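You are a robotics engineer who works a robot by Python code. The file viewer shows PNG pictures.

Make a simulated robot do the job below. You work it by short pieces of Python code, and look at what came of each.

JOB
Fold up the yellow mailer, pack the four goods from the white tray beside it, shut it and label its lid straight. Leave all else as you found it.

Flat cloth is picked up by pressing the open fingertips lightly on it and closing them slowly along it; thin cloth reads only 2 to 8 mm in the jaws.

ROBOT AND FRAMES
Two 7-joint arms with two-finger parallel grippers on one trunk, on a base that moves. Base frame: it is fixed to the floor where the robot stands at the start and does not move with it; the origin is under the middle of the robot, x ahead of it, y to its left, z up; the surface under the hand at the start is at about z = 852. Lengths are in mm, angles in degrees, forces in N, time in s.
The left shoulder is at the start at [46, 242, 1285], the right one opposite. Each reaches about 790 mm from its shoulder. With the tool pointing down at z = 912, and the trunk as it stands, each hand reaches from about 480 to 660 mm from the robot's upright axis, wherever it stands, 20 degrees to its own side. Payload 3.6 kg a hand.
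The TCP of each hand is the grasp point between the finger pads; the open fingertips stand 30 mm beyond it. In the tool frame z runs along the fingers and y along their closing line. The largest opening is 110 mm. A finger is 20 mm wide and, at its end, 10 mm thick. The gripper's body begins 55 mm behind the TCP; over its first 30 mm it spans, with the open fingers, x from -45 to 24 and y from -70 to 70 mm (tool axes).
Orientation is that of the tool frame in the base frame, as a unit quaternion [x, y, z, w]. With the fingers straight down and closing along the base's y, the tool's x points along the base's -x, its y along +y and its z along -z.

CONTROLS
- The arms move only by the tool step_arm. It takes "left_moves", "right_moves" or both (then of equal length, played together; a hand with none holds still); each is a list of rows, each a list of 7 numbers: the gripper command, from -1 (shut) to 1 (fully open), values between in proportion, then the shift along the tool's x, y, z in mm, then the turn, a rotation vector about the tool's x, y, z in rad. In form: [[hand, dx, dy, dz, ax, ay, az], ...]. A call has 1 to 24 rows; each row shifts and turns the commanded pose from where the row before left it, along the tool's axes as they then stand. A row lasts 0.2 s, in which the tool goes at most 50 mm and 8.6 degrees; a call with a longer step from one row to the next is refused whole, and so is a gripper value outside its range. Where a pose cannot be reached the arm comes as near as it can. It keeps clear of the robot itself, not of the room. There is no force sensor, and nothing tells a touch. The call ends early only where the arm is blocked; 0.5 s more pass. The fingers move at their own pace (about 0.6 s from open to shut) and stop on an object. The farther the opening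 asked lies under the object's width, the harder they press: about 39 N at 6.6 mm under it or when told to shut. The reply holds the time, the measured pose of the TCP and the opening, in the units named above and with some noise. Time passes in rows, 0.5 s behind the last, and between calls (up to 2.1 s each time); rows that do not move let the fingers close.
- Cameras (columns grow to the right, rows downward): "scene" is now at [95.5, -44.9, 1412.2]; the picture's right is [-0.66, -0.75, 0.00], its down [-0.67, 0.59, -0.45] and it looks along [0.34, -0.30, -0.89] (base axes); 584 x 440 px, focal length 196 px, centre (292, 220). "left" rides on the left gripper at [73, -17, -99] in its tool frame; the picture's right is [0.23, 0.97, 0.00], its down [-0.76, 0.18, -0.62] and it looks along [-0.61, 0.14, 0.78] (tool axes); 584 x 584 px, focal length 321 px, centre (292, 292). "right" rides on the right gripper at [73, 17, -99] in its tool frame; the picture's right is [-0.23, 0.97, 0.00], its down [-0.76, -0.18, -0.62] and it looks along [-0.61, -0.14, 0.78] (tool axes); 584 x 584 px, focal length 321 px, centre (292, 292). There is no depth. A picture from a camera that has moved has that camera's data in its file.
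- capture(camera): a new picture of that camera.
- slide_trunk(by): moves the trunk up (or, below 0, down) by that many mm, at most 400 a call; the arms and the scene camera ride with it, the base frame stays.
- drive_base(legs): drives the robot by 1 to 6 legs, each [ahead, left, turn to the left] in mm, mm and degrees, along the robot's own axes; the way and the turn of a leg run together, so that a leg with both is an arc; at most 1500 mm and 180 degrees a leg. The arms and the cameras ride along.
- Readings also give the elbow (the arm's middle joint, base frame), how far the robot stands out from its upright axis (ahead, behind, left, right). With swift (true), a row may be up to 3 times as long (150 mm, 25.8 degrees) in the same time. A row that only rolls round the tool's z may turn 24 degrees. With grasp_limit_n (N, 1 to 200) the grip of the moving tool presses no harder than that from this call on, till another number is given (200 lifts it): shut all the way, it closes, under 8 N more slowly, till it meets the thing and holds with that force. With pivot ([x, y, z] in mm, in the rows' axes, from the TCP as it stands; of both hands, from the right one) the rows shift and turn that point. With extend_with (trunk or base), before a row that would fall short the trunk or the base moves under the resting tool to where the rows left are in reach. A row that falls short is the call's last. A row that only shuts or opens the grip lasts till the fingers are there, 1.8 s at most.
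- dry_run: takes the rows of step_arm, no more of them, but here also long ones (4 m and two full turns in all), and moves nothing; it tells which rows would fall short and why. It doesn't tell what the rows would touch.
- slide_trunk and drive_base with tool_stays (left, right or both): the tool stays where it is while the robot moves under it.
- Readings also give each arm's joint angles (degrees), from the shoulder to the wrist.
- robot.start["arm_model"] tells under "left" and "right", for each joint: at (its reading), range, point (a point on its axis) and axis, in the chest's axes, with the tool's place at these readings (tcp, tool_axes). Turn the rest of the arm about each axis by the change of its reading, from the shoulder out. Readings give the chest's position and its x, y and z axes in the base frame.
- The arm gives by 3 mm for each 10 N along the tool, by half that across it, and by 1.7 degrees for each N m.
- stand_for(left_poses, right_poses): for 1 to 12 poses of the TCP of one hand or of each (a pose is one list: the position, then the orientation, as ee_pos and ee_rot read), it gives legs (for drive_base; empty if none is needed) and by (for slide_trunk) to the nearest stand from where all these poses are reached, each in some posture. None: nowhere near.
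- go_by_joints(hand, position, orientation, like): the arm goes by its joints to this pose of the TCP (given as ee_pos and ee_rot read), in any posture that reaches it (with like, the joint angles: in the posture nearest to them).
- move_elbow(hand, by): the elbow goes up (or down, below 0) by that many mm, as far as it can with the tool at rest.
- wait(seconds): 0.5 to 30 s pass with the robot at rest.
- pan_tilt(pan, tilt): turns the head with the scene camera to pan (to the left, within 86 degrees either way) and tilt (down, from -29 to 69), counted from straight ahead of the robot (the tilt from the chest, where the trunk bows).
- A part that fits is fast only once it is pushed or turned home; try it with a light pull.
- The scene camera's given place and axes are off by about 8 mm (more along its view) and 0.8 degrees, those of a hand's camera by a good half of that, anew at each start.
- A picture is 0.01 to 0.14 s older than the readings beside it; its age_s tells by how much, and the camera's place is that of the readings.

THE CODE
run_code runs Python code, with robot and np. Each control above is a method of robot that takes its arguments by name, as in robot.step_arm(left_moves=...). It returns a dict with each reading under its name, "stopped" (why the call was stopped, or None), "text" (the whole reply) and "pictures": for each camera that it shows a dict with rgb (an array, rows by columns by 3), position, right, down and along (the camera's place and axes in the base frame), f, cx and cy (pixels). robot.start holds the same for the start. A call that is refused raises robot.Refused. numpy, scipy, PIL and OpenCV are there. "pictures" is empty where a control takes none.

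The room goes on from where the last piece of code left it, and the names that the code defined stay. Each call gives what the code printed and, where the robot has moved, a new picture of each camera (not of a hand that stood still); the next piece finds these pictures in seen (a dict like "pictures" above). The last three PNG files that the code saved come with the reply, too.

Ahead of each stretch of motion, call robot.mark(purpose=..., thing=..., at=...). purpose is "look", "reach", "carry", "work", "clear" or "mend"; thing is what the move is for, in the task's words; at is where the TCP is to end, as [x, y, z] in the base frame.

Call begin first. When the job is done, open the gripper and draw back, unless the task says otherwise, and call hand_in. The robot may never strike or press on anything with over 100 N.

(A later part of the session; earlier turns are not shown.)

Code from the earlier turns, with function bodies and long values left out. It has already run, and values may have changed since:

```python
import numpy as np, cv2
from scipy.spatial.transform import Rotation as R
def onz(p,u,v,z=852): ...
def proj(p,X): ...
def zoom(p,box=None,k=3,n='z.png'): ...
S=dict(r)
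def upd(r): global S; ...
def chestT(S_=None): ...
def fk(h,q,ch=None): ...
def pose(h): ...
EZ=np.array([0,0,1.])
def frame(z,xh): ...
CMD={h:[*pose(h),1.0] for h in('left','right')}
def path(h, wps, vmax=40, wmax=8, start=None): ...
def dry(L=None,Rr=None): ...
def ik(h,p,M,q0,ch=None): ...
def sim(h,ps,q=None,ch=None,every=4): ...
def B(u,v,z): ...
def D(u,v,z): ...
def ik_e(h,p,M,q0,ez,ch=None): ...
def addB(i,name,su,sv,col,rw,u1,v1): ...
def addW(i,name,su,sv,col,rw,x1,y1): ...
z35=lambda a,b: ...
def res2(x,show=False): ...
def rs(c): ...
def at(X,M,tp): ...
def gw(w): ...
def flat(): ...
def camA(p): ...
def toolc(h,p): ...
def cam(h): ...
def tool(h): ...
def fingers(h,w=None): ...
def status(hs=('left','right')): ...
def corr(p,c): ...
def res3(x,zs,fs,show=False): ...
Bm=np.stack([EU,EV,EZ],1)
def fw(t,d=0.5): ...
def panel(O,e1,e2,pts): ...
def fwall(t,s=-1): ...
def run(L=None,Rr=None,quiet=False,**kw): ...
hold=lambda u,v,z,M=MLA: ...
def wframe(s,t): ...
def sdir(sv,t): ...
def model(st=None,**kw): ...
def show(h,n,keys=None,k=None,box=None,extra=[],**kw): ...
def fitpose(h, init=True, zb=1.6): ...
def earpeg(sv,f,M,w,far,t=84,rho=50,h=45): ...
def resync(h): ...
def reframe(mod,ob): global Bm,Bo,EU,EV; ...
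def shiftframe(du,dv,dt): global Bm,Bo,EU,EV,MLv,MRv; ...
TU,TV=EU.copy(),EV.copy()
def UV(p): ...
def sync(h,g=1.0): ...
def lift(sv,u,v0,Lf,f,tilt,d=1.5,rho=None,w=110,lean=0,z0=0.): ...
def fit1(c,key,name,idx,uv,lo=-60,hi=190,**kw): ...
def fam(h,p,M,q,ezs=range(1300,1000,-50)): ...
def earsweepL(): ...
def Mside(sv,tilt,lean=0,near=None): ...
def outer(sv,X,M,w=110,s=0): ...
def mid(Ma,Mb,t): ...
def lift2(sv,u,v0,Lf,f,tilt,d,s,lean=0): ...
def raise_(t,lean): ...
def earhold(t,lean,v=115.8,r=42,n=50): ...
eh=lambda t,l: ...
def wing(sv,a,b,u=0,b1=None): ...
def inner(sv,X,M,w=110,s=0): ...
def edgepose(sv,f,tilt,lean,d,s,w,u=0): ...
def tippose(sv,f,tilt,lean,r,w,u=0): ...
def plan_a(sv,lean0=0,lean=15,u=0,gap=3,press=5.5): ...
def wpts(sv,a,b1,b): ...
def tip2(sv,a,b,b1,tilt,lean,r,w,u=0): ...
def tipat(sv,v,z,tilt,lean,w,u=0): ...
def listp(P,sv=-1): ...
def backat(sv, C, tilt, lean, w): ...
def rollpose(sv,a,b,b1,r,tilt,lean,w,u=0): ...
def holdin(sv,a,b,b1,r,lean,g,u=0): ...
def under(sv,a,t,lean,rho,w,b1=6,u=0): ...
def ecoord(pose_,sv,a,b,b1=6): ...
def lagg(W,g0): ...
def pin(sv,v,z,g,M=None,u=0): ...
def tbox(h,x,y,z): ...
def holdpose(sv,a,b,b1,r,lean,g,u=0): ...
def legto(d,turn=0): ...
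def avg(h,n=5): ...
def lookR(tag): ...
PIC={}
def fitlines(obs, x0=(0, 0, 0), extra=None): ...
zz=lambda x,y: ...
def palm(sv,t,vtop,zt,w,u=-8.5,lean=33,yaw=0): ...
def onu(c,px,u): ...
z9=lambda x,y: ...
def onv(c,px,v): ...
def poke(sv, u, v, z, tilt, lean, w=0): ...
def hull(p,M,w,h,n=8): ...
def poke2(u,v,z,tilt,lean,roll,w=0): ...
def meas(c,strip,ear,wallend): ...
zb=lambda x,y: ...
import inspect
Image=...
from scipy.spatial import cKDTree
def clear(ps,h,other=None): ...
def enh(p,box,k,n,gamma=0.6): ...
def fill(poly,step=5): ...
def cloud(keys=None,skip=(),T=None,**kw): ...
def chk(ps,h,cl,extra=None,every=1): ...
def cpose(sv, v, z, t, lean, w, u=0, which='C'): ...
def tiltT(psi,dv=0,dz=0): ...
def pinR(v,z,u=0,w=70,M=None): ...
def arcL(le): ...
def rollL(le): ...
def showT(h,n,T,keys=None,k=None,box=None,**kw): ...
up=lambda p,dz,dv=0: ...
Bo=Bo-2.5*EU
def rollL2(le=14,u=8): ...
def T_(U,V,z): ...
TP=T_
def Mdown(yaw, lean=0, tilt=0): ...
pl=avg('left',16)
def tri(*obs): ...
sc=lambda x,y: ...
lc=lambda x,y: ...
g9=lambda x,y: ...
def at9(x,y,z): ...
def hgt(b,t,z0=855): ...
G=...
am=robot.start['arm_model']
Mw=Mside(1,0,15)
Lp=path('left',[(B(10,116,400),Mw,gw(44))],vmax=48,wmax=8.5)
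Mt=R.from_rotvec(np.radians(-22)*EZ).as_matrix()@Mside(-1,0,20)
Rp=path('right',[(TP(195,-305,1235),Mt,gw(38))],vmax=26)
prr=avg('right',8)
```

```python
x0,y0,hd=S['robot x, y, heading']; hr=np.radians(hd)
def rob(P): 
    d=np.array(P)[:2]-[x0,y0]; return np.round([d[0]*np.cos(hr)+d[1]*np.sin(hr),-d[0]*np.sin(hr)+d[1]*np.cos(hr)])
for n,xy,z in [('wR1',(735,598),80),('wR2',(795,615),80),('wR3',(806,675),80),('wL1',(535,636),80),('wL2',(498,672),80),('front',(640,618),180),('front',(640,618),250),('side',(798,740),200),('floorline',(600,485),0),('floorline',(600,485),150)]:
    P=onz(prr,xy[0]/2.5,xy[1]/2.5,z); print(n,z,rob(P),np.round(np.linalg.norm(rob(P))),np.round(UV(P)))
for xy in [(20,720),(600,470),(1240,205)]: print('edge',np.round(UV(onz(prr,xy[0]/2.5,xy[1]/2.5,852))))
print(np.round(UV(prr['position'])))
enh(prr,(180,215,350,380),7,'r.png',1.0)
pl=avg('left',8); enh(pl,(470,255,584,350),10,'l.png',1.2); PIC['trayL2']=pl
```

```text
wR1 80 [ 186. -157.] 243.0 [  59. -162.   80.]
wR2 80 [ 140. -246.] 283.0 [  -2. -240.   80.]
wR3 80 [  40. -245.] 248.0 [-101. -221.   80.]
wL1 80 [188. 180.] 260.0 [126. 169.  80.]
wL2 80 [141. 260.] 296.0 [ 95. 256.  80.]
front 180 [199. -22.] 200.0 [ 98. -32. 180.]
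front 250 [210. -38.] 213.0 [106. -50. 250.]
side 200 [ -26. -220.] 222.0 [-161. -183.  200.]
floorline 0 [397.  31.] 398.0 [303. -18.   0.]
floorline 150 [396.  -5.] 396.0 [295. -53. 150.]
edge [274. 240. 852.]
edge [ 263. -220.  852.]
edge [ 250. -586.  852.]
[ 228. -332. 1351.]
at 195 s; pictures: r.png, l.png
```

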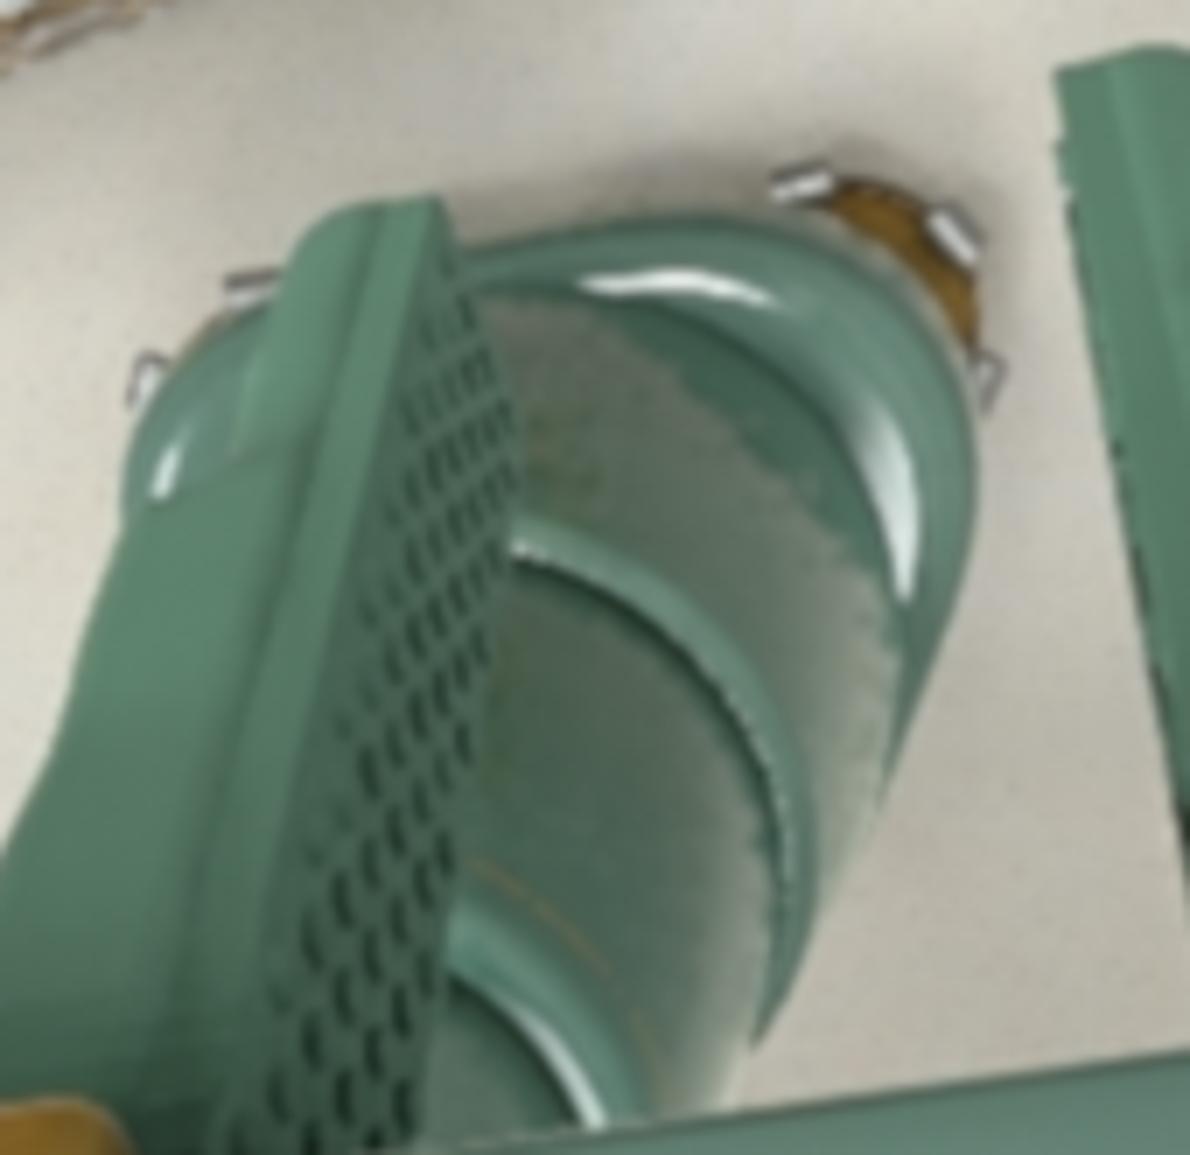

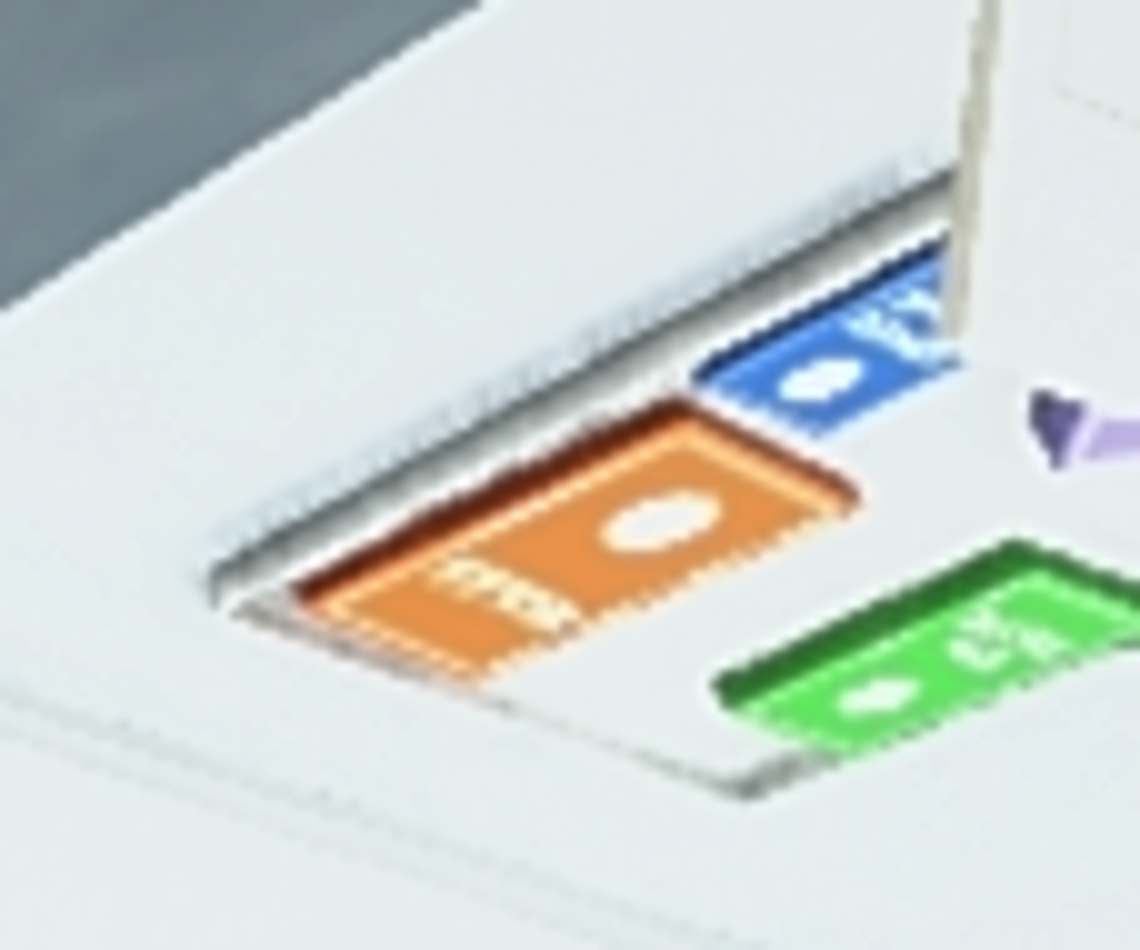

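```python
ch0=chestT(); print(ch0)
aTU=np.degrees(np.arctan2(TU[1],TU[0]))
def chest(U,V,h,z=1300,fw=8):
    a=np.radians(h+aTU); A=np.array([[np.cos(a),np.sin(a),0],[-np.sin(a),np.cos(a),0],[0,0,1]])
    return chestT({'chest position':TP(U,V,z)+fw*A[0],'chest axes':A})
def yawM(a): return R.from_rotvec(np.radians(a)*EZ).as_matrix()
def bframe(U,V,psi):
    o=TP(U,V,852.2); M=yawM(psi+aTU); return (lambda u,v,z:o+M@np.array([u,v,z])),M
def simq(h,ps,q,ch,every=3,pr=True):
    out=[]
    for i,p in enumerate(ps):
        r=ik(h,p[0],p[1],q,ch); q=r[0]; out.append(r)
    return out
r=ik('left',*pose('left'),np.array(S['left_joint angles'])); print(r); print(fk('left',r[0]))
```

```text
(array([ -82.3,   45.1, 1586.6]), array([[ 0.9135,  0.4067,  0.0013],
       [-0.4067,  0.9135, -0.0006],
       [-0.0014,  0.    ,  1.    ]]))
(array([  84.98608576,   -7.34976057, -115.95383238,   54.14075871, -116.89372104,   76.90700884, -113.70690952]), np.float64(0.026675302986741013), array([[   6.27931   ,  196.11823   , 1586.7727    ],
       [  33.93576445,  258.23584958, 1586.77266648],
       [ 113.50314665,  209.66780421, 1578.57622751],
       [ 284.61742183,   74.5001448 , 1547.00810644],
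       [ 321.68123631,   -9.1085272 , 1515.71877995],
       [ 339.43059061, -188.11041073, 1438.10020217],
       [ 353.67603582, -188.90799695, 1384.93640334]]))
(array([ 388.68466146, -190.88093529, 1254.60850147]), array([[-0.96416248,  0.05453658,  0.25941609],
       [ 0.05246842,  0.99845512, -0.01502013],
       [-0.2598858 , -0.00089249, -0.96563739]]), array([[   6.27931   ,  196.11823   , 1586.7727    ],
       [  33.93576445,  258.23584958, 1586.77266648],
       [ 113.50314665,  209.66780421, 1578.57622751],
       [ 284.61742183,   74.5001448 , 1547.00810644],
       [ 321.68123631,   -9.1085272 , 1515.71877995],
       [ 339.43059061, -188.11041073, 1438.10020217],
       [ 353.67603582, -188.90799695, 1384.93640334]]), array([[-0.40669973, -0.9135001 ,  0.0002    ],
       [ 0.08087408, -0.03580903,  0.99608421],
       [-0.85037894,  0.51871213,  0.08762128],
       [ 0.15480301,  0.40606413, -0.90063574],
       [-0.09069107,  0.91353939,  0.396362  ],
       [ 0.65369176,  0.31357165,  0.68870001],
       [-0.25941674,  0.01502017,  0.9656398 ]]))
at 195 s; pictures: none, as the robot has not moved
```

```python
sBR,sBL,sTR,sTL=TP(318,225,852),TP(313,646,852),TP(474,224,1114),TP(468,646,1114)
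SHEET=np.vstack([fill([sBR,sBL,sTL,sTR,sBR],8),fill([TP(470,330,1100),TP(470,540,1100),TP(505,540,852),TP(505,330,852),TP(470,330,1100)],10),fill([sBR,sBL,TP(505,646,856),TP(505,225,856),sBR],12)])
def boxcloud(U,V,psi,z=0,keys=None,**kw):
    f,M=bframe(U,V,psi); cl=cloud(keys=keys,**kw)
    return {k:(v-Bo)@Bm@M.T+f(0,0,z) for k,v in cl.items()}
def armclear(J,T):
    d=1e9
    for a,b,r in [(1,3,55),(3,5,48),(5,6,45)]:
        P=J[a]+np.linspace(0,1,15)[:,None]*(J[b]-J[a]); d=min(d,T.query(P)[0].min()-r)
    return round(d)
def simc(h,ps,q,ch,obs,every=3,hand=True):
    Ts={k:cKDTree(v) for k,v in obs.items()}
    for i,p in enumerate(ps):
        q,e,J=ik(h,p[0],p[1],q,ch)
        if i%every==0 or i==len(ps)-1 or e>2:
            H=hull(p[0],p[1],(p[2]+1)*55,h)
            print(i,np.round(UV(p[0])).astype(int),np.round(q).astype(int),'e',round(e,1),'elb',np.round(UV(J[3])).astype(int),{k:(armclear(J,T),round(T.query(H)[0].min())) for k,T in Ts.items()})
    return q
def boxpose(U,V,psi,u,v,z,M_box,g,dz=0):
    f,M=bframe(U,V,psi); return (f(u,v,z+dz),M@Bm.T@M_box,g)
Mw=Mside(1,0,15)
def test(U,V,h,bU,bV,psi,zc=1300):
    ch=chest(U,V,h,zc)
    hd=S['robot x, y, heading']
    # carry pose, same in the chest frame as now
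    c0,A0=chestT(); p,M=B(10,116,400),Mw
    pc=ch[0]+ch[1]@A0.T@(p-c0); pc[2]=1200; Mc=ch[1]@A0.T@M
    q=ik('left',pc,Mc,np.array([110,-7,-116,54,-117,77,-113.]),ch)[0]
    st=(pc,Mc,-0.7)
    down=boxpose(bU,bV,psi,10,116,45,Mw,-0.7)
    ps=path('left',[(down[0]+300*EZ,down[1],-0.7),down],start=st)
    obs={'sheet':SHEET,'lid':np.vstack(list(boxcloud(bU,bV,psi,keys=['lid','dL','dR','ff','kL','kR']).values()))}
    q=simc('left',ps,q,ch,{'sheet':SHEET},every=6)
    Mv=Mdown(-90,0)
    for nm,pk,pl_ in [('orange',(TP(715,648,887),Mdown(-3,15),gw(80)),boxpose(bU,bV,psi,-14,35,35,Mw,gw(80))),
                      ('blue',(TP(640,625,887),Mv,gw(70)),boxpose(bU,bV,psi,0,35,45,Bm@yawM(-aTU)@Mv,gw(70))),
                      ('green',(TP(720,766,887),Mv,gw(92)),boxpose(bU,bV,psi,0,-38,35,Bm@yawM(-aTU)@Mv,gw(92))),
                      ('purple',(TP(610,702,887),Mdown(-44,0),gw(60)),boxpose(bU,bV,psi,0,-38,45,Mside(1,0,0),gw(60)))]:
        print(nm); u_=lambda p,dz:(p[0]+dz*EZ,p[1],p[2])
        ps=path('left',[u_(down,95),u_(pk,90),pk],start=down); q=simc('left',ps,q,ch,obs,every=50)
        ps=path('left',[u_(pk,90),u_(pl_,95),pl_],start=pk); q=simc('left',ps,q,ch,obs,every=5); down=pl_
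test(15,650,-32,420,1070,20)
```

```text
9  127 -136   34 -109] e 0.0 elb [ 228 1130 1404] {'sheet': (349, 353), 'lid': (92, 69)}
19 [ 395 1098  887] [  62  113 -128  113 -155   28  -93] e 0.0 elb [ 241 1143 1332] {'sheet': (349, 382), 'lid': (94, 71)}
blue
0 [ 395 1098  919] [  54  117 -119  118 -148   28  -99] e 0.0 elb [ 229 1142 1359] {'sheet': (349, 383), 'lid': (97, 74)}
12 [570 760 978] [ 115   61 -147  110 -115   59 -172] e 136.5 elb [ 448  944 1391] {'sheet': (91, 96), 'lid': (179, 106)}
13 [587 726 978] [ 113   53 -147  106 -113   54 -172] e 140.1 elb [ 457  901 1401] {'sheet': (74, 86), 'lid': (206, 119)}
14 [605 693 978] [ 111   46 -147  102 -113   50 -172] e 137.3 elb [ 463  863 1401] {'sheet': (63, 87), 'lid': (225, 146)}
15 [622 659 977] [ 119   35 -137   96  -99   36 -172] e 258.0 elb [ 443  815 1446] {'sheet': (110, 99), 'lid': (300, 182)}
16 [640 625 977] [ 124   34 -136   91 -101   33 -172] e 308.0 elb [ 433  822 1463] {'sheet': (170, 118), 'lid': (313, 215)}
17 [640 625 947] [ 122   35 -136   90 -101   31 -172] e 328.4 elb [ 438  823 1456] {'sheet': (168, 109), 'lid': (306, 216)}
18 [640 625 917] [ 108   29 -142   89 -104   31 -172] e 238.6 elb [ 458  776 1397] {'sheet': (59, 95), 'lid': (279, 221)}
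19 [640 625 887] [ 102   27 -142   84 -104   29 -172] e 225.6 elb [ 463  765 1366] {'sheet': (52, 84), 'lid': (261, 226)}
0 [640 625 917] [ 107   29 -142   89 -104   31 -172] e 235.4 elb [ 458  776 1394] {'sheet': (60, 95), 'lid': (278, 221)}
1 [640 625 947] [ 113   30 -142   93 -104   32 -172] e 244.7 elb [ 451  787 1421] {'sheet': (77, 109), 'lid': (293, 216)}
2 [640 625 977] [ 118   32 -141   97 -104   34 -172] e 253.0 elb [ 441  800 1446] {'sheet': (102, 118), 'lid': (307, 215)}
3 [623 659 978] [ 122   34 -145  105 -104   33 -172] e 286.8 elb [ 433  816 1464] {'sheet': (101, 103), 'lid': (316, 180)}
4 [607 693 979] [ 111   45 -147  106 -121   47 -172] e 145.4 elb [ 465  853 1394] {'sheet': (49, 92), 'lid': (224, 146)}
5 [590 727 980] [ 109   50 -147  108 -125   52 -172] e 69.1 elb [ 465  925 1347] {'sheet': (48, 92), 'lid': (141, 111)}
6 [574 762 981] [ 110   56 -147  112 -130   56 -172] e 69.6 elb [ 455  957 1340] {'sheet': (63, 104), 'lid': (126, 77)}
7 [557 796 982] [ 110   63 -147  116 -135   60 -172] e 73.0 elb [ 442  986 1330] {'sheet': (81, 122), 'lid': (114, 51)}
8 [541 830 984] [ 109   69 -147  120 -141   65 -172] e 79.2 elb [ 427 1014 1319] {'sheet': (100, 145), 'lid': (107, 45)}
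9 [524 864 985] [ 108   75 -147  123 -146   68 -172] e 87.9 elb [ 409 1039 1307] {'sheet': (121, 172), 'lid': (105, 33)}
10 [507 898 986] [ 106   81 -147  125 -152   71 -172] e 98.5 elb [ 389 1062 1295] {'sheet': (143, 202), 'lid': (103, 11)}
15 [ 425 1069  991] [ -27  131  -62  117 -148  -12 -137] e 0.0 elb [ 383 1002 1460] {'sheet': (349, 372), 'lid': (51, 30)}
19 [ 408 1103  897] [ -33  112  -57  104 -152   -6 -141] e 0.1 elb [ 380 1058 1372] {'sheet': (348, 402), 'lid': (47, 28)}
green
0 [ 408 1103  929] [ -28  118  -63  108 -151   -8 -141] e 0.1 elb [ 377 1049 1402] {'sheet': (349, 403), 'lid': (50, 29)}
9 [590 906 983] [ -55  147  -25   95 -164  -28  -91] e 8.3 elb [ 452  875 1426] {'sheet': (242, 234), 'lid': (-10, 1)}
10 [616 878 982] [ -58  147  -20   88 -164  -33  -88] e 9.5 elb [ 458  869 1412] {'sheet': (239, 222), 'lid': (19, 2)}
11 [642 850 981] [ -63  147  -15   80 -164  -39  -83] e 16.5 elb [ 465  862 1394] {'sheet': (234, 215), 'lid': (53, 25)}
12 [668 822 980] [ -66  147  -10   72 -164  -45  -81] e 23.6 elb [ 469  857 1379] {'sheet': (229, 210), 'lid': (84, 57)}
13 [694 794 978] [ -66  147   -7   70 -164  -46  -81] e 70.2 elb [ 469  853 1380] {'sheet': (216, 212), 'lid': (118, 94)}
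14 [720 766 977] [ -66  147   -4   68 -164  -45  -82] e 82.3 elb [ 469  852 1380] {'sheet': (215, 214), 'lid': (131, 132)}
15 [720 766 947] [ -66  147   -5   73 -164  -36  -87] e 90.8 elb [ 469  853 1380] {'sheet': (204, 203), 'lid': (114, 134)}
16 [720 766 917] [ -66  147   -4   77 -164  -30  -81] e 133.7 elb [ 469  852 1380] {'sheet': (189, 193), 'lid': (112, 142)}
17 [720 766 887] [ -66  147   -4   80 -164  -24  -80] e 153.5 elb [ 469  853 1380] {'sheet': (181, 187), 'lid': (103, 147)}
0 [720 766 917] [ -66  147   -1   77 -164  -28  -70] e 95.2 elb [ 469  854 1380] {'sheet': (200, 193), 'lid': (98, 142)}
1 [720 766 947] [ -66  147   -1   74 -164  -34  -74] e 71.2 elb [ 469  855 1380] {'sheet': (214, 203), 'lid': (101, 134)}
2 [720 766 977] [ -66  147    0   69 -164  -42  -70] e 58.3 elb [ 469  854 1380] {'sheet': (226, 214), 'lid': (117, 132)}
3 [691 793 978] [ -66  147   -2   71 -164  -43  -69] e 38.8 elb [ 469  855 1379] {'sheet': (227, 209), 'lid': (103, 92)}
4 [663 820 978] [ -66  147  -10   73 -164  -44  -80] e 24.6 elb [ 469  857 1379] {'sheet': (227, 205), 'lid': (82, 52)}
5 [634 846 979] [ -62  147  -15   82 -164  -37  -84] e 18.4 elb [ 464  863 1397] {'sheet': (229, 207), 'lid': (48, 15)}
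6 [605 873 979] [ -58  147  -20   91 -164  -31  -87] e 47.9 elb [ 456  869 1418] {'sheet': (217, 212), 'lid': (28, 0)}
7 [576 900 980] [ -54  147  -24   99 -164  -24  -86] e 3.9 elb [ 451  876 1428] {'sheet': (235, 223), 'lid': (-14, 1)}
10 [490 981 981] [ -42  138  -39  114 -164  -12 -107] e 0.0 elb [ 423  941 1450] {'sheet': (290, 281), 'lid': (19, 0)}
15 [ 433 1034  887] [ -50  118  -37  109 -164    2 -123] e 0.1 elb [ 413 1022 1366] {'sheet': (340, 333), 'lid': (46, 18)}
purple
0 [ 433 1034  919] [ -41  122  -44  113 -163    0 -122] e 0.1 elb [ 408 1016 1397] {'sheet': (341, 333), 'lid': (49, 18)}
6 [504 901 980] [ -48  147  -28  116 -164   -9  -81] e 20.4 elb [ 437  885 1451] {'sheet': (212, 204), 'lid': (33, 16)}
7 [521 868 980] [ -50  147  -23  113 -164  -12  -74] e 54.5 elb [ 441  881 1446] {'sheet': (188, 174), 'lid': (35, 22)}
8 [539 835 979] [ -52  147  -19  109 -164  -15  -68] e 58.7 elb [ 445  875 1439] {'sheet': (170, 146), 'lid': (46, 44)}
9 [557 802 979] [ -54  147  -14  104 -164  -19  -61] e 64.6 elb [ 450  870 1430] {'sheet': (154, 123), 'lid': (65, 76)}
10 [575 768 978] [ -57  147   -9   99 -164  -24  -53] e 71.7 elb [ 456  864 1419] {'sheet': (142, 110), 'lid': (87, 109)}
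11 [592 735 978] [ -60  147   -4   92 -164  -30  -46] e 79.9 elb [ 461  858 1406] {'sheet': (135, 100), 'lid': (109, 135)}
12 [610 702 977] [ -63  147    4   87 -164  -30  -27] e 68.6 elb [ 466  853 1390] {'sheet': (147, 98), 'lid': (113, 166)}
13 [610 702 947] [ -66  147    1   88 -164  -27  -44] e 86.6 elb [ 469  850 1381] {'sheet': (131, 98), 'lid': (118, 168)}
14 [610 702 917] [ -66  147    2   91 -164  -21  -38] e 116.2 elb [ 469  850 1381] {'sheet': (121, 84), 'lid': (116, 174)}
15 [610 702 887] [ -66  147    2   94 -164  -15  -36] e 135.9 elb [ 469  850 1380] {'sheet': (117, 73), 'lid': (111, 174)}
0 [610 702 917] [ -66  147    3   92 -164  -19  -30] e 74.5 elb [ 469  851 1380] {'sheet': (132, 84), 'lid': (102, 174)}
1 [610 702 947] [ -66  147    4   88 -164  -26  -30] e 67.3 elb [ 469  851 1380] {'sheet': (142, 98), 'lid': (104, 168)}
2 [610 702 977] [ -64  147    1   86 -164  -34  -39] e 88.6 elb [ 466  852 1392] {'sheet': (134, 98), 'lid': (128, 166)}
3 [592 735 979] [ -60  147   -1   93 -164  -28  -23] e 58.3 elb [ 462  859 1404] {'sheet': (150, 98), 'lid': (94, 140)}
4 [575 768 980] [ -56  147   -7   99 -164  -23  -21] e 47.6 elb [ 456  865 1419] {'sheet': (155, 108), 'lid': (72, 102)}
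5 [557 802 982] [ -53  147  -12  105 -164  -18  -19] e 36.9 elb [ 450  871 1431] {'sheet': (165, 126), 'lid': (52, 69)}
6 [539 835 983] [ -51  147  -17  110 -164  -15  -17] e 26.0 elb [ 444  877 1441] {'sheet': (179, 148), 'lid': (38, 45)}
7 [521 868 985] [ -48  147  -23  114 -164  -12  -14] e 15.0 elb [ 439  882 1449] {'sheet': (197, 174), 'lid': (31, 21)}
8 [504 901 986] [ -46  147  -28  117 -164  -10  -17] e 3.6 elb [ 434  888 1456] {'sheet': (216, 202), 'lid': (33, 25)}
10 [468 968 989] [ -39  140  -40  120 -164   -7  -27] e 0.0 elb [ 416  938 1462] {'sheet': (277, 262), 'lid': (44, 35)}
15 [ 433 1034  897] [ -47  119  -39  110 -164    1  -33] e 0.1 elb [ 412 1020 1376] {'sheet': (340, 325), 'lid': (47, 39)}
at 195 s; pictures: none, as the robot has not moved
```

```python
def simc(h,ps,q,ch,obs,tag=''):
    Ts={k:cKDTree(v) for k,v in obs.items()}; Q=[];E=[];C={k:[1e9,1e9] for k in Ts}
    for i,p in enumerate(ps):
        q,e,J=ik(h,p[0],p[1],q,ch); Q.append(q);E.append(e)
        H=hull(p[0],p[1],(p[2]+1)*55,h)
        for k,T in Ts.items():
            C[k][0]=min(C[k][0],armclear(J,T)); C[k][1]=min(C[k][1],round(T.query(H,distance_upper_bound=300)[0].min().clip(0,300)))
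    Q=np.array(Q); print(tag,len(ps),'e',round(max(E),1),'q',Q.min(0).round().astype(int),Q.max(0).round().astype(int),'elb',np.round(UV(J[3])).astype(int),C)
    return q
def test(U,V,h,bU,bV,psi,zc=1300):
    ch=chest(U,V,h,zc)
    c0,A0=chestT(); p,M=B(10,116,400),Mw
    pc=ch[0]+ch[1]@A0.T@(p-c0); pc[2]=1200; Mc=ch[1]@A0.T@M
    q=ik('left',pc,Mc,np.array([110,-7,-116,54,-117,77,-113.]),ch)[0]
    st=(pc,Mc,-0.7)
    down=boxpose(bU,bV,psi,10,116,45,Mw,-0.7)
    ps=path('left',[(TP(520,800,1200),yawM(-15)@down[1],-0.7),(down[0]+260*EZ,down[1],-0.7),down],start=st)
    obs={'sheet':SHEET,'lid':np.vstack(list(boxcloud(bU,bV,psi,keys=['lid','dL','dR','ff','kL','kR']).values()))}
    q=simc('left',ps,q,ch,{'sheet':SHEET},'carry')
    Mv=Mdown(90,0)
    for nm,pk,pl_ in [('orange',(TP(715,648,887),Mdown(-3,15),gw(80)),boxpose(bU,bV,psi,-14,35,35,Mw,gw(80))),
                      ('blue',(TP(640,625,887),Mv,gw(70)),boxpose(bU,bV,psi,0,35,45,Bm@yawM(-aTU)@Mv,gw(70))),
                      ('green',(TP(720,766,887),Mv,gw(92)),boxpose(bU,bV,psi,0,-38,35,Bm@yawM(-aTU)@Mv,gw(92))),
                      ('purple',(TP(610,702,887),Mdown(45,0),gw(80)),boxpose(bU,bV,psi,0,-38,45,Bm@yawM(-aTU)@Mv,gw(80)))]:
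        u_=lambda p,dz:(p[0]+dz*EZ,p[1],p[2])
        via=lambda a,b:(TP(510,900,985),R.from_rotvec(R.from_matrix(b[1]@a[1].T).as_rotvec()*0.5).as_matrix()@a[1],b[2])
        ps=path('left',[u_(down,95),via(down,pk),u_(pk,90),pk],start=down); q=simc('left',ps,q,ch,obs,nm+' go')
        ps=path('left',[u_(pk,90),via(pk,pl_),u_(pl_,95),pl_],start=pk); q=simc('left',ps,q,ch,obs,nm+' put'); down=pl_
test(15,650,-32,480,1130,25,1280)
print()
test(40,640,-22,480,1130,25,1260)
```

```text
carry 31 e 47.2 q [  44    3 -144   71 -159   26 -172] [ 166  144  -73  130  -80  151 -110] elb [ 226 1147 1304] {'sheet': [171, 54]}
orange go 24 e 1.3 q [  52   32 -119   47 -144   30 -172] [  70  128  -73  127  -83   91 -118] elb [ 453  828 1155] {'sheet': [83, 88], 'lid': [74, 51]}
orange put 22 e 0.1 q [  47   35 -116   53 -144   22 -155] [  70  125  -73  127 -103   91 -117] elb [ 262 1136 1321] {'sheet': [91, 88], 'lid': [94, 71]}
blue go 21 e 0.1 q [  44   31 -110   55 -146   26 -141] [  65  124  -64  123 -102  109  -67] elb [ 446  831 1139] {'sheet': [63, 79], 'lid': [97, 74]}
blue put 21 e 0.0 q [  29   34 -101   60 -146   39  -82] [ 65 119 -53 117 -72 110 -43] elb [ 296 1123 1319] {'sheet': [69, 93], 'lid': [47, 28]}
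green go 20 e 0.2 q [  25   35  -97   31 -149   43  -95] [ 63 119 -42 117 -75 110 -43] elb [ 453  848 1153] {'sheet': [142, 169], 'lid': [49, 29]}
green put 18 e 0.2 q [  10   39  -75   39 -150   38  -94] [ 62 115 -35 117 -77 110 -41] elb [ 330 1106 1314] {'sheet': [157, 169], 'lid': [46, 18]}
purple go 17 e 0.2 q [   1   43  -74   77 -158   41 -117] [ 48 115 -18 117 -77 119 -59] elb [ 417  915 1107] {'sheet': [97, 70], 'lid': [49, 18]}
purple put 17 e 0.1 q [ -55   45  -47   80 -158   97 -117] [  48   82   59  117 -133  119  -78] elb [ 211 1115 1135] {'sheet': [97, 70], 'lid': [47, 24]}

carry 29 e 44.9 q [  38    3 -142   70 -152   27 -172] [ 168  137  -60  127  -82  145 -117] elb [ 219 1158 1302] {'sheet': [172, 76]}
orange go 24 e 0.1 q [  32   17  -99   42 -161   32 -171] [  67  120  -50  127  -86  108 -125] elb [ 435  817 1122] {'sheet': [72, 88], 'lid': [74, 51]}
orange put 22 e 0.1 q [  22   20  -83   48 -161   25 -166] [  67  120  -44  127  -99  109 -121] elb [ 253 1147 1315] {'sheet': [79, 88], 'lid': [94, 71]}
blue go 21 e 0.2 q [  14   17  -80   52 -164   27 -140] [ 64 120 -30 123 -98 128 -77] elb [ 427  819 1106] {'sheet': [55, 79], 'lid': [97, 74]}
blue put 21 e 0.1 q [  -1   19  -66   56 -164   46  -80] [ 64 116 -15 116 -76 126 -50] elb [ 274 1141 1304] {'sheet': [58, 93], 'lid': [47, 28]}
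green go 20 e 97.4 q [ -66   97  -65   72 -116   32  -80] [ 16 147  33 116 -55  80 -41] elb [ 453  911 1343] {'sheet': [185, 169], 'lid': [49, 29]}
green put 18 e 79.0 q [-66 107 -41  72 -77  34 -70] [-13 147  24 116 -56  57 -39] elb [ 330 1109 1314] {'sheet': [190, 169], 'lid': [46, 18]}
purple go 17 e 71.5 q [-66 112 -41  89 -80  33 -91] [-13 147  34 116 -66  55 -60] elb [ 453  907 1345] {'sheet': [101, 70], 'lid': [49, 18]}
purple put 17 e 51.8 q [-66 101 -45  89 -95  40 -91] [  1 147  34 116 -77  57 -59] elb [ 299 1131 1297] {'sheet': [101, 70], 'lid': [47, 24]}
at 195 s; pictures: none, as the robot has not moved
```

```python
def test2(U,V,h,zc):
    ch=chest(U,V,h,1586); c0,A0=chestT(); p,M=pose('left')
    st=(ch[0]+ch[1]@A0.T@(p-c0),ch[1]@A0.T@M,0)
    q=np.array(S['left_joint angles']); dz=1586-zc
    obs={'sheet':SHEET}
    Mv=Mdown(90,0)
    h0=(TP(640,720,985+dz),Mdown(20,0),0)
    q=simc('left',path('left',[h0],start=st),q,ch,obs,'over')
    ch=chest(U,V,h,zc); cur=(h0[0]-dz*EZ,h0[1],0)
    for nm,pk,pl_ in [('green',(TP(720,766,887),Mv,gw(92)),(TP(729,648,897),Mv,gw(92))),
                      ('purple',(TP(610,702,887),Mdown(45,0),gw(80)),(TP(729,648,908),Mv,gw(80))),
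                      ('blue',(TP(640,625,887),Mv,gw(70)),(TP(729,648,923),Mv,gw(70))),
                      ('orange',(TP(729,648,887),Mdown(-3,10),gw(80)),(TP(600,760,1170),Mdown(-10,10),gw(66)))]:
        u_=lambda p,dz:(p[0]+dz*EZ,p[1],p[2])
        ps=path('left',[u_(cur,40),u_(pk,50),pk,u_(pk,50),u_(pl_,30),pl_],start=cur); q=simc('left',ps,q,ch,obs,nm); cur=pl_
test2(0,610,-42,1270); print()
test2(10,640,-34,1250); print()
test2(0,560,-42,1300)
```

```text
over 14 e 0.1 q [  87    1 -126   65 -120   74 -129] [ 104   75 -116  101 -109   81  -98] elb [ 458  920 1596] {'sheet': [244, 123]}
green 18 e 0.1 q [  78   43 -125   35 -111   68 -132] [ 111   76 -117   91  -85   89  -78] elb [ 489  757 1206] {'sheet': [84, 94]}
purple 18 e 0.2 q [  81   44 -129   38 -108   61  -93] [  99   72 -119   93  -85   77  -77] elb [ 491  762 1217] {'sheet': [93, 95]}
blue 12 e 0.1 q [  84   46 -126   41  -99   63  -78] [  95   57 -121   79  -85   78  -49] elb [ 493  769 1229] {'sheet': [80, 84]}
orange 26 e 34.0 q [  55   49 -147   48 -139   57 -172] [170  93 -40 111 -88 130 -76] elb [ 403  993 1287] {'sheet': [98, 96]}

over 12 e 0.0 q [  87    0 -120   64 -118   76 -128] [ 101   58 -116   90 -105   83 -104] elb [ 463  929 1606] {'sheet': [236, 115]}
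green 18 e 7.6 q [  79   21 -121   11 -106   76 -130] [ 106   59 -112   84  -87   89  -81] elb [ 453  728 1162] {'sheet': [35, 94]}
purple 18 e 4.9 q [  81   25 -126   21 -103   65  -92] [  98   55 -118   87  -82   87  -82] elb [ 455  730 1169] {'sheet': [41, 95]}
blue 12 e 0.9 q [  80   21 -127   12  -92   67  -92] [  96   39 -123   69  -81   87  -52] elb [ 458  731 1177] {'sheet': [47, 84]}
orange 26 e 0.2 q [  83   28 -141   28 -109   63 -162] [ 150   67 -123  103  -83  103  -85] elb [ 403 1004 1354] {'sheet': [85, 96]}

over 15 e 0.1 q [  87    1 -128   66 -122   71 -133] [ 102   80 -116  104 -108   76  -96] elb [ 444  894 1585] {'sheet': [235, 114]}
green 18 e 0.1 q [  72   46 -127   34 -112   64 -136] [ 108   83 -120   90  -75   85  -82] elb [ 486  727 1223] {'sheet': [76, 94]}
purple 18 e 0.1 q [  78   48 -135   37 -106   53  -97] [  99   76 -123   91  -77   71  -81] elb [ 489  733 1235] {'sheet': [88, 95]}
blue 12 e 0.1 q [  81   49 -133   41  -95   55  -82] [  95   61 -126   80  -78   71  -51] elb [ 491  740 1250] {'sheet': [77, 84]}
orange 26 e 0.2 q [  46   52 -140   49 -134   50 -172] [142 106 -39 110 -82 110 -79] elb [ 363  971 1358] {'sheet': [90, 96]}
at 195 s; pictures: none, as the robot has not moved
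```

```python
def arcleg(U,V,h):
    x0,y0,hd=S['robot x, y, heading']; d=TP(U,V,0)[:2]-[x0,y0]; t=(h+aTU)-hd
    a=np.radians(hd+t/2); s=np.sinc(np.radians(t)/2/np.pi)
    return [float((d[0]*np.cos(a)+d[1]*np.sin(a))/s),float((-d[0]*np.sin(a)+d[1]*np.cos(a))/s),float(t)]
def stand():
    x0,y0,hd=S['robot x, y, heading']; print('stand',np.round(UV(np.array([x0,y0,0])))[:2],round(hd-aTU,1),'chest z',S['chest position'][2])
leg=arcleg(-8,590,-42); print(leg)
robot.mark(purpose="reach",thing="goods in the white tray",at=[float(x) for x in TP(720,766,887)])
r=robot.drive_base(legs=[leg]); upd(r); print(r['stopped']); print(r['text'][-500:]); stand()
```

```text
[-176.86140838576395, 548.1121413008632, -31.032675425577885]
None
48.9]
right_ee_pos: [96.6, 130.0, 1235.8]
right_ee_rot: [0.872, -0.458, 0.154, 0.08]
right_grip_width: 38.1
right_joint angles: [72.4, 65.2, -108.5, 129.3, -161.4, 75.4, 58.1]
right_elbow: [-203.6, 140.8, 1531.1]
trunk travel left (down, up): [-700.0, 63.0]
robot x, y, heading: [129.9, 568.0, -55.4]
stands out: [559.0, 304.0, 300.0, 583.0]
chest position: [126.1, 566.0, 1586.4]
chest axes: [[0.5667, -0.8239, -0.0019], [0.8239, 0.5667, 0.0009], [0.0004, -0.0021, 1.0]]
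head pan, tilt: [37.9, 45.0]
stand [ -3. 583.] -42.3 chest z 1586.4
at 199 s; pictures: scene, right, left
```

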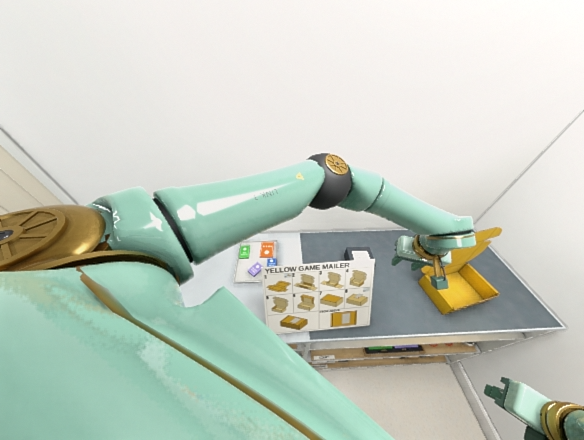

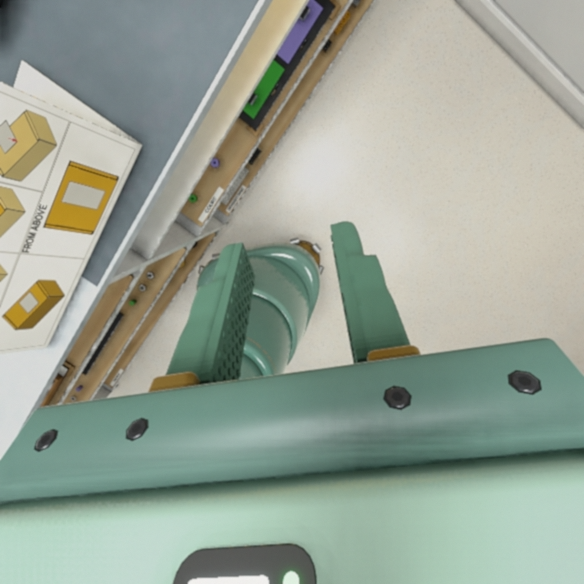

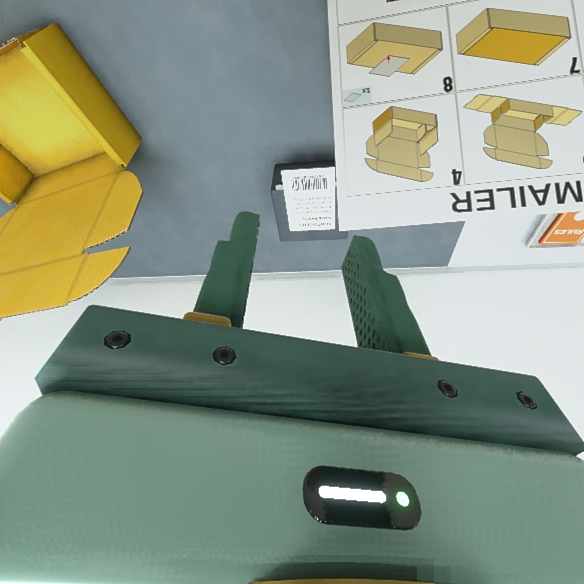

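```python
prr=avg('right',12); pl=avg('left',12)
PIC['sheetR']=prr; PIC['sheetL']=pl
def ortho(p,o,ex,ey,w,h,sc=3):
    X,Y=np.meshgrid(np.arange(0,w,1/sc),np.arange(0,h,1/sc))
    P=o+X[...,None]*ex+Y[...,None]*ey-np.array(p['position'])
    z=P@np.array(p['along']); x=p['cx']+p['f']*(P@np.array(p['right']))/z; y=p['cy']+p['f']*(P@np.array(p['down']))/z
    return cv2.remap(np.ascontiguousarray(p['rgb']),(x-0.5).astype(np.float32),(y-0.5).astype(np.float32),cv2.INTER_CUBIC)
ex=(sTR-sTL)/np.linalg.norm(sTR-sTL); ey=(sBL-sTL); ey=ey-ex*(ey@ex); ey/=np.linalg.norm(ey)
Image.fromarray(ortho(prr,sTL+170*ey,ex,ey,430,150,3.3)).save('/tmp/a.png')
Image.fromarray(ortho(pl,sTL+190*ex+30*ey,ex,ey,240,200,5)).save('/tmp/b.png')
resync('left'); resync('right')
Mv=Mdown(90,0)
Lp=path('left',[(TP(672,668,1280),Mv,gw(96))],vmax=45,wmax=8.5)
print(len(Lp)); simc('left',Lp,np.array(S['left_joint angles']),chestT(),{'sheet':SHEET}); dry(L=Lp)
```

```text
14
 14 e 0.0 q [  87    1 -116   65 -122   77 -103] [  91   66 -112   91 -106   81  -64] elb [ 468  846 1573] {'sheet': [237, 115]}
dry 14 every row is in reach
at 199 s; pictures: scene, a.png, b.png
```

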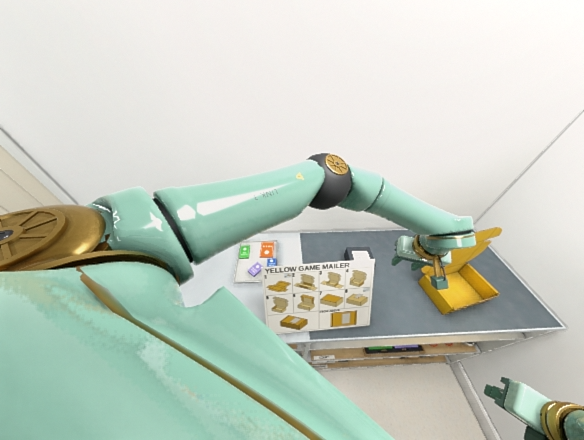

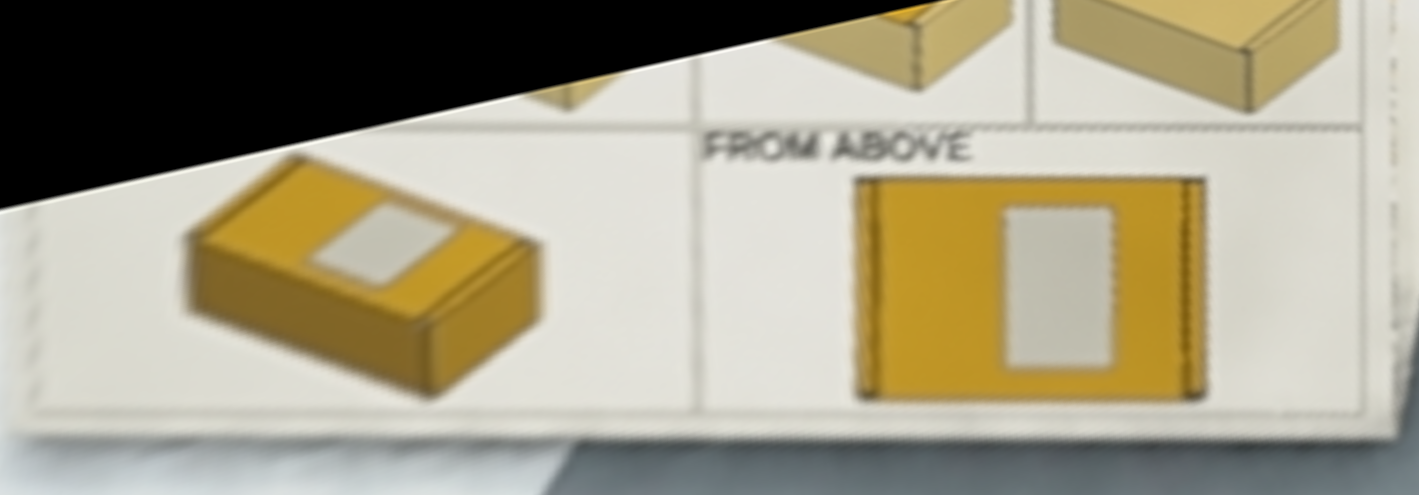

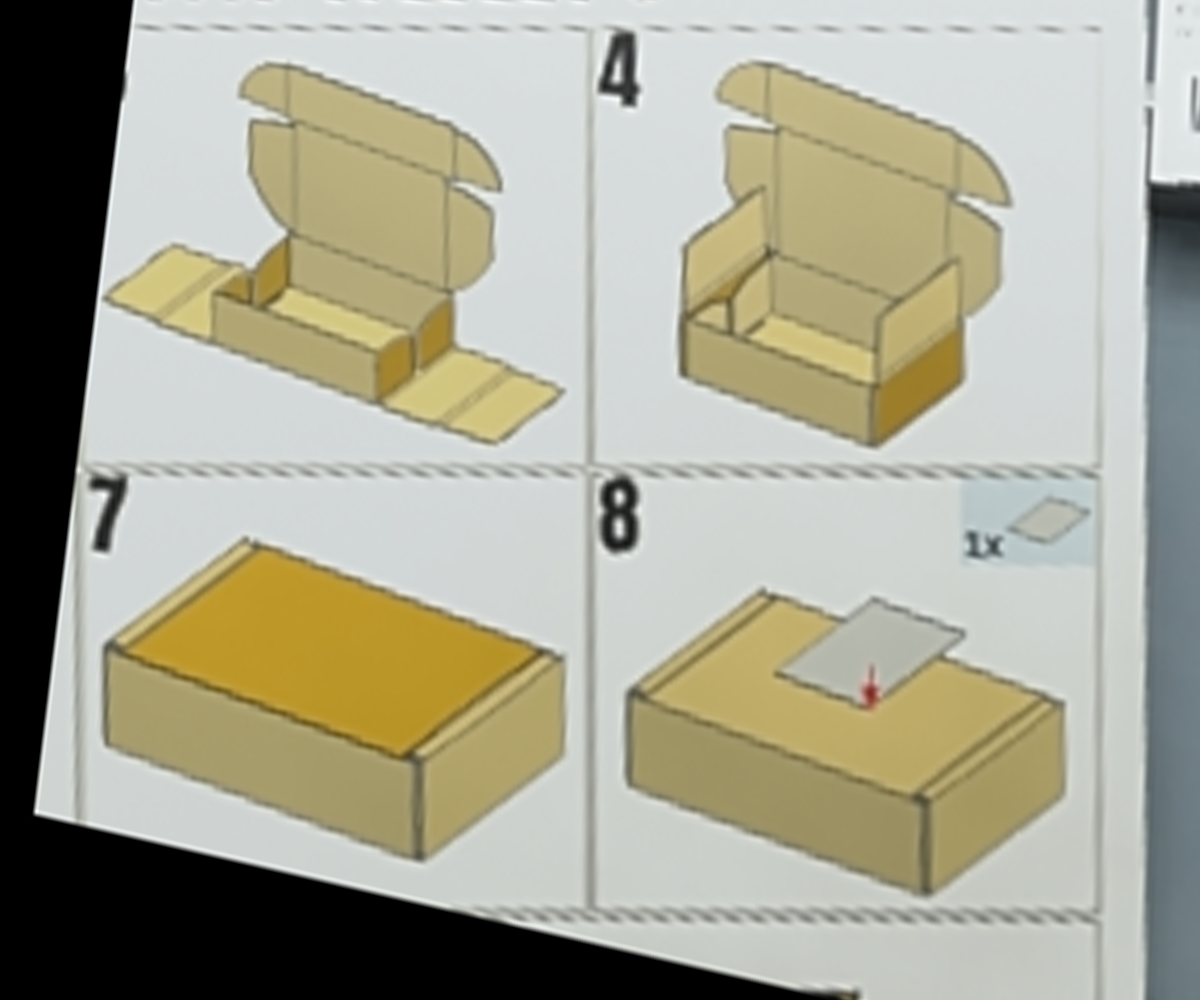

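```python
run(L=Lp)
r=robot.slide_trunk(by=-290); upd(r); print(r['stopped']); stand()
resync('left'); resync('right'); status(); print(np.round(UV(CMD['left'][0]),1))
pl=avg('left',12); zoom(pl,(0,0,584,400),2.5,'l.png'); PIC['t1']=pl
```

```text
left tcp [396.5 820.8 427.9] err [ 1.1 -0.2  0.1] rd [ 1.7 -3.6  1.3] ang 0.2 w 95.6 elb [ 468.  843. 1574.] q [  89   66 -111   72 -106   81  -66]
None
stand [ -3. 582.] -42.3 chest z 1296.4
left tcp [396.2 821.5 139.2] err [0. 0. 0.] rd [ 0.3 -2.3  0.5] ang 0.0 w 95.6 elb [ 472.  860. 1259.] q [  76   72  -88   79 -119   89  -66]
right tcp [-296.9  425.3   93.9] err [0. 0. 0.] rd [-0.1 -1.4  1.7] ang 0.0 w 38.1 elb [-201.   70. 1268.] q [  91   64 -128  134 -164   72   69]
[673. 669. 991.]
at 207 s; pictures: scene, right, left, l.png
```

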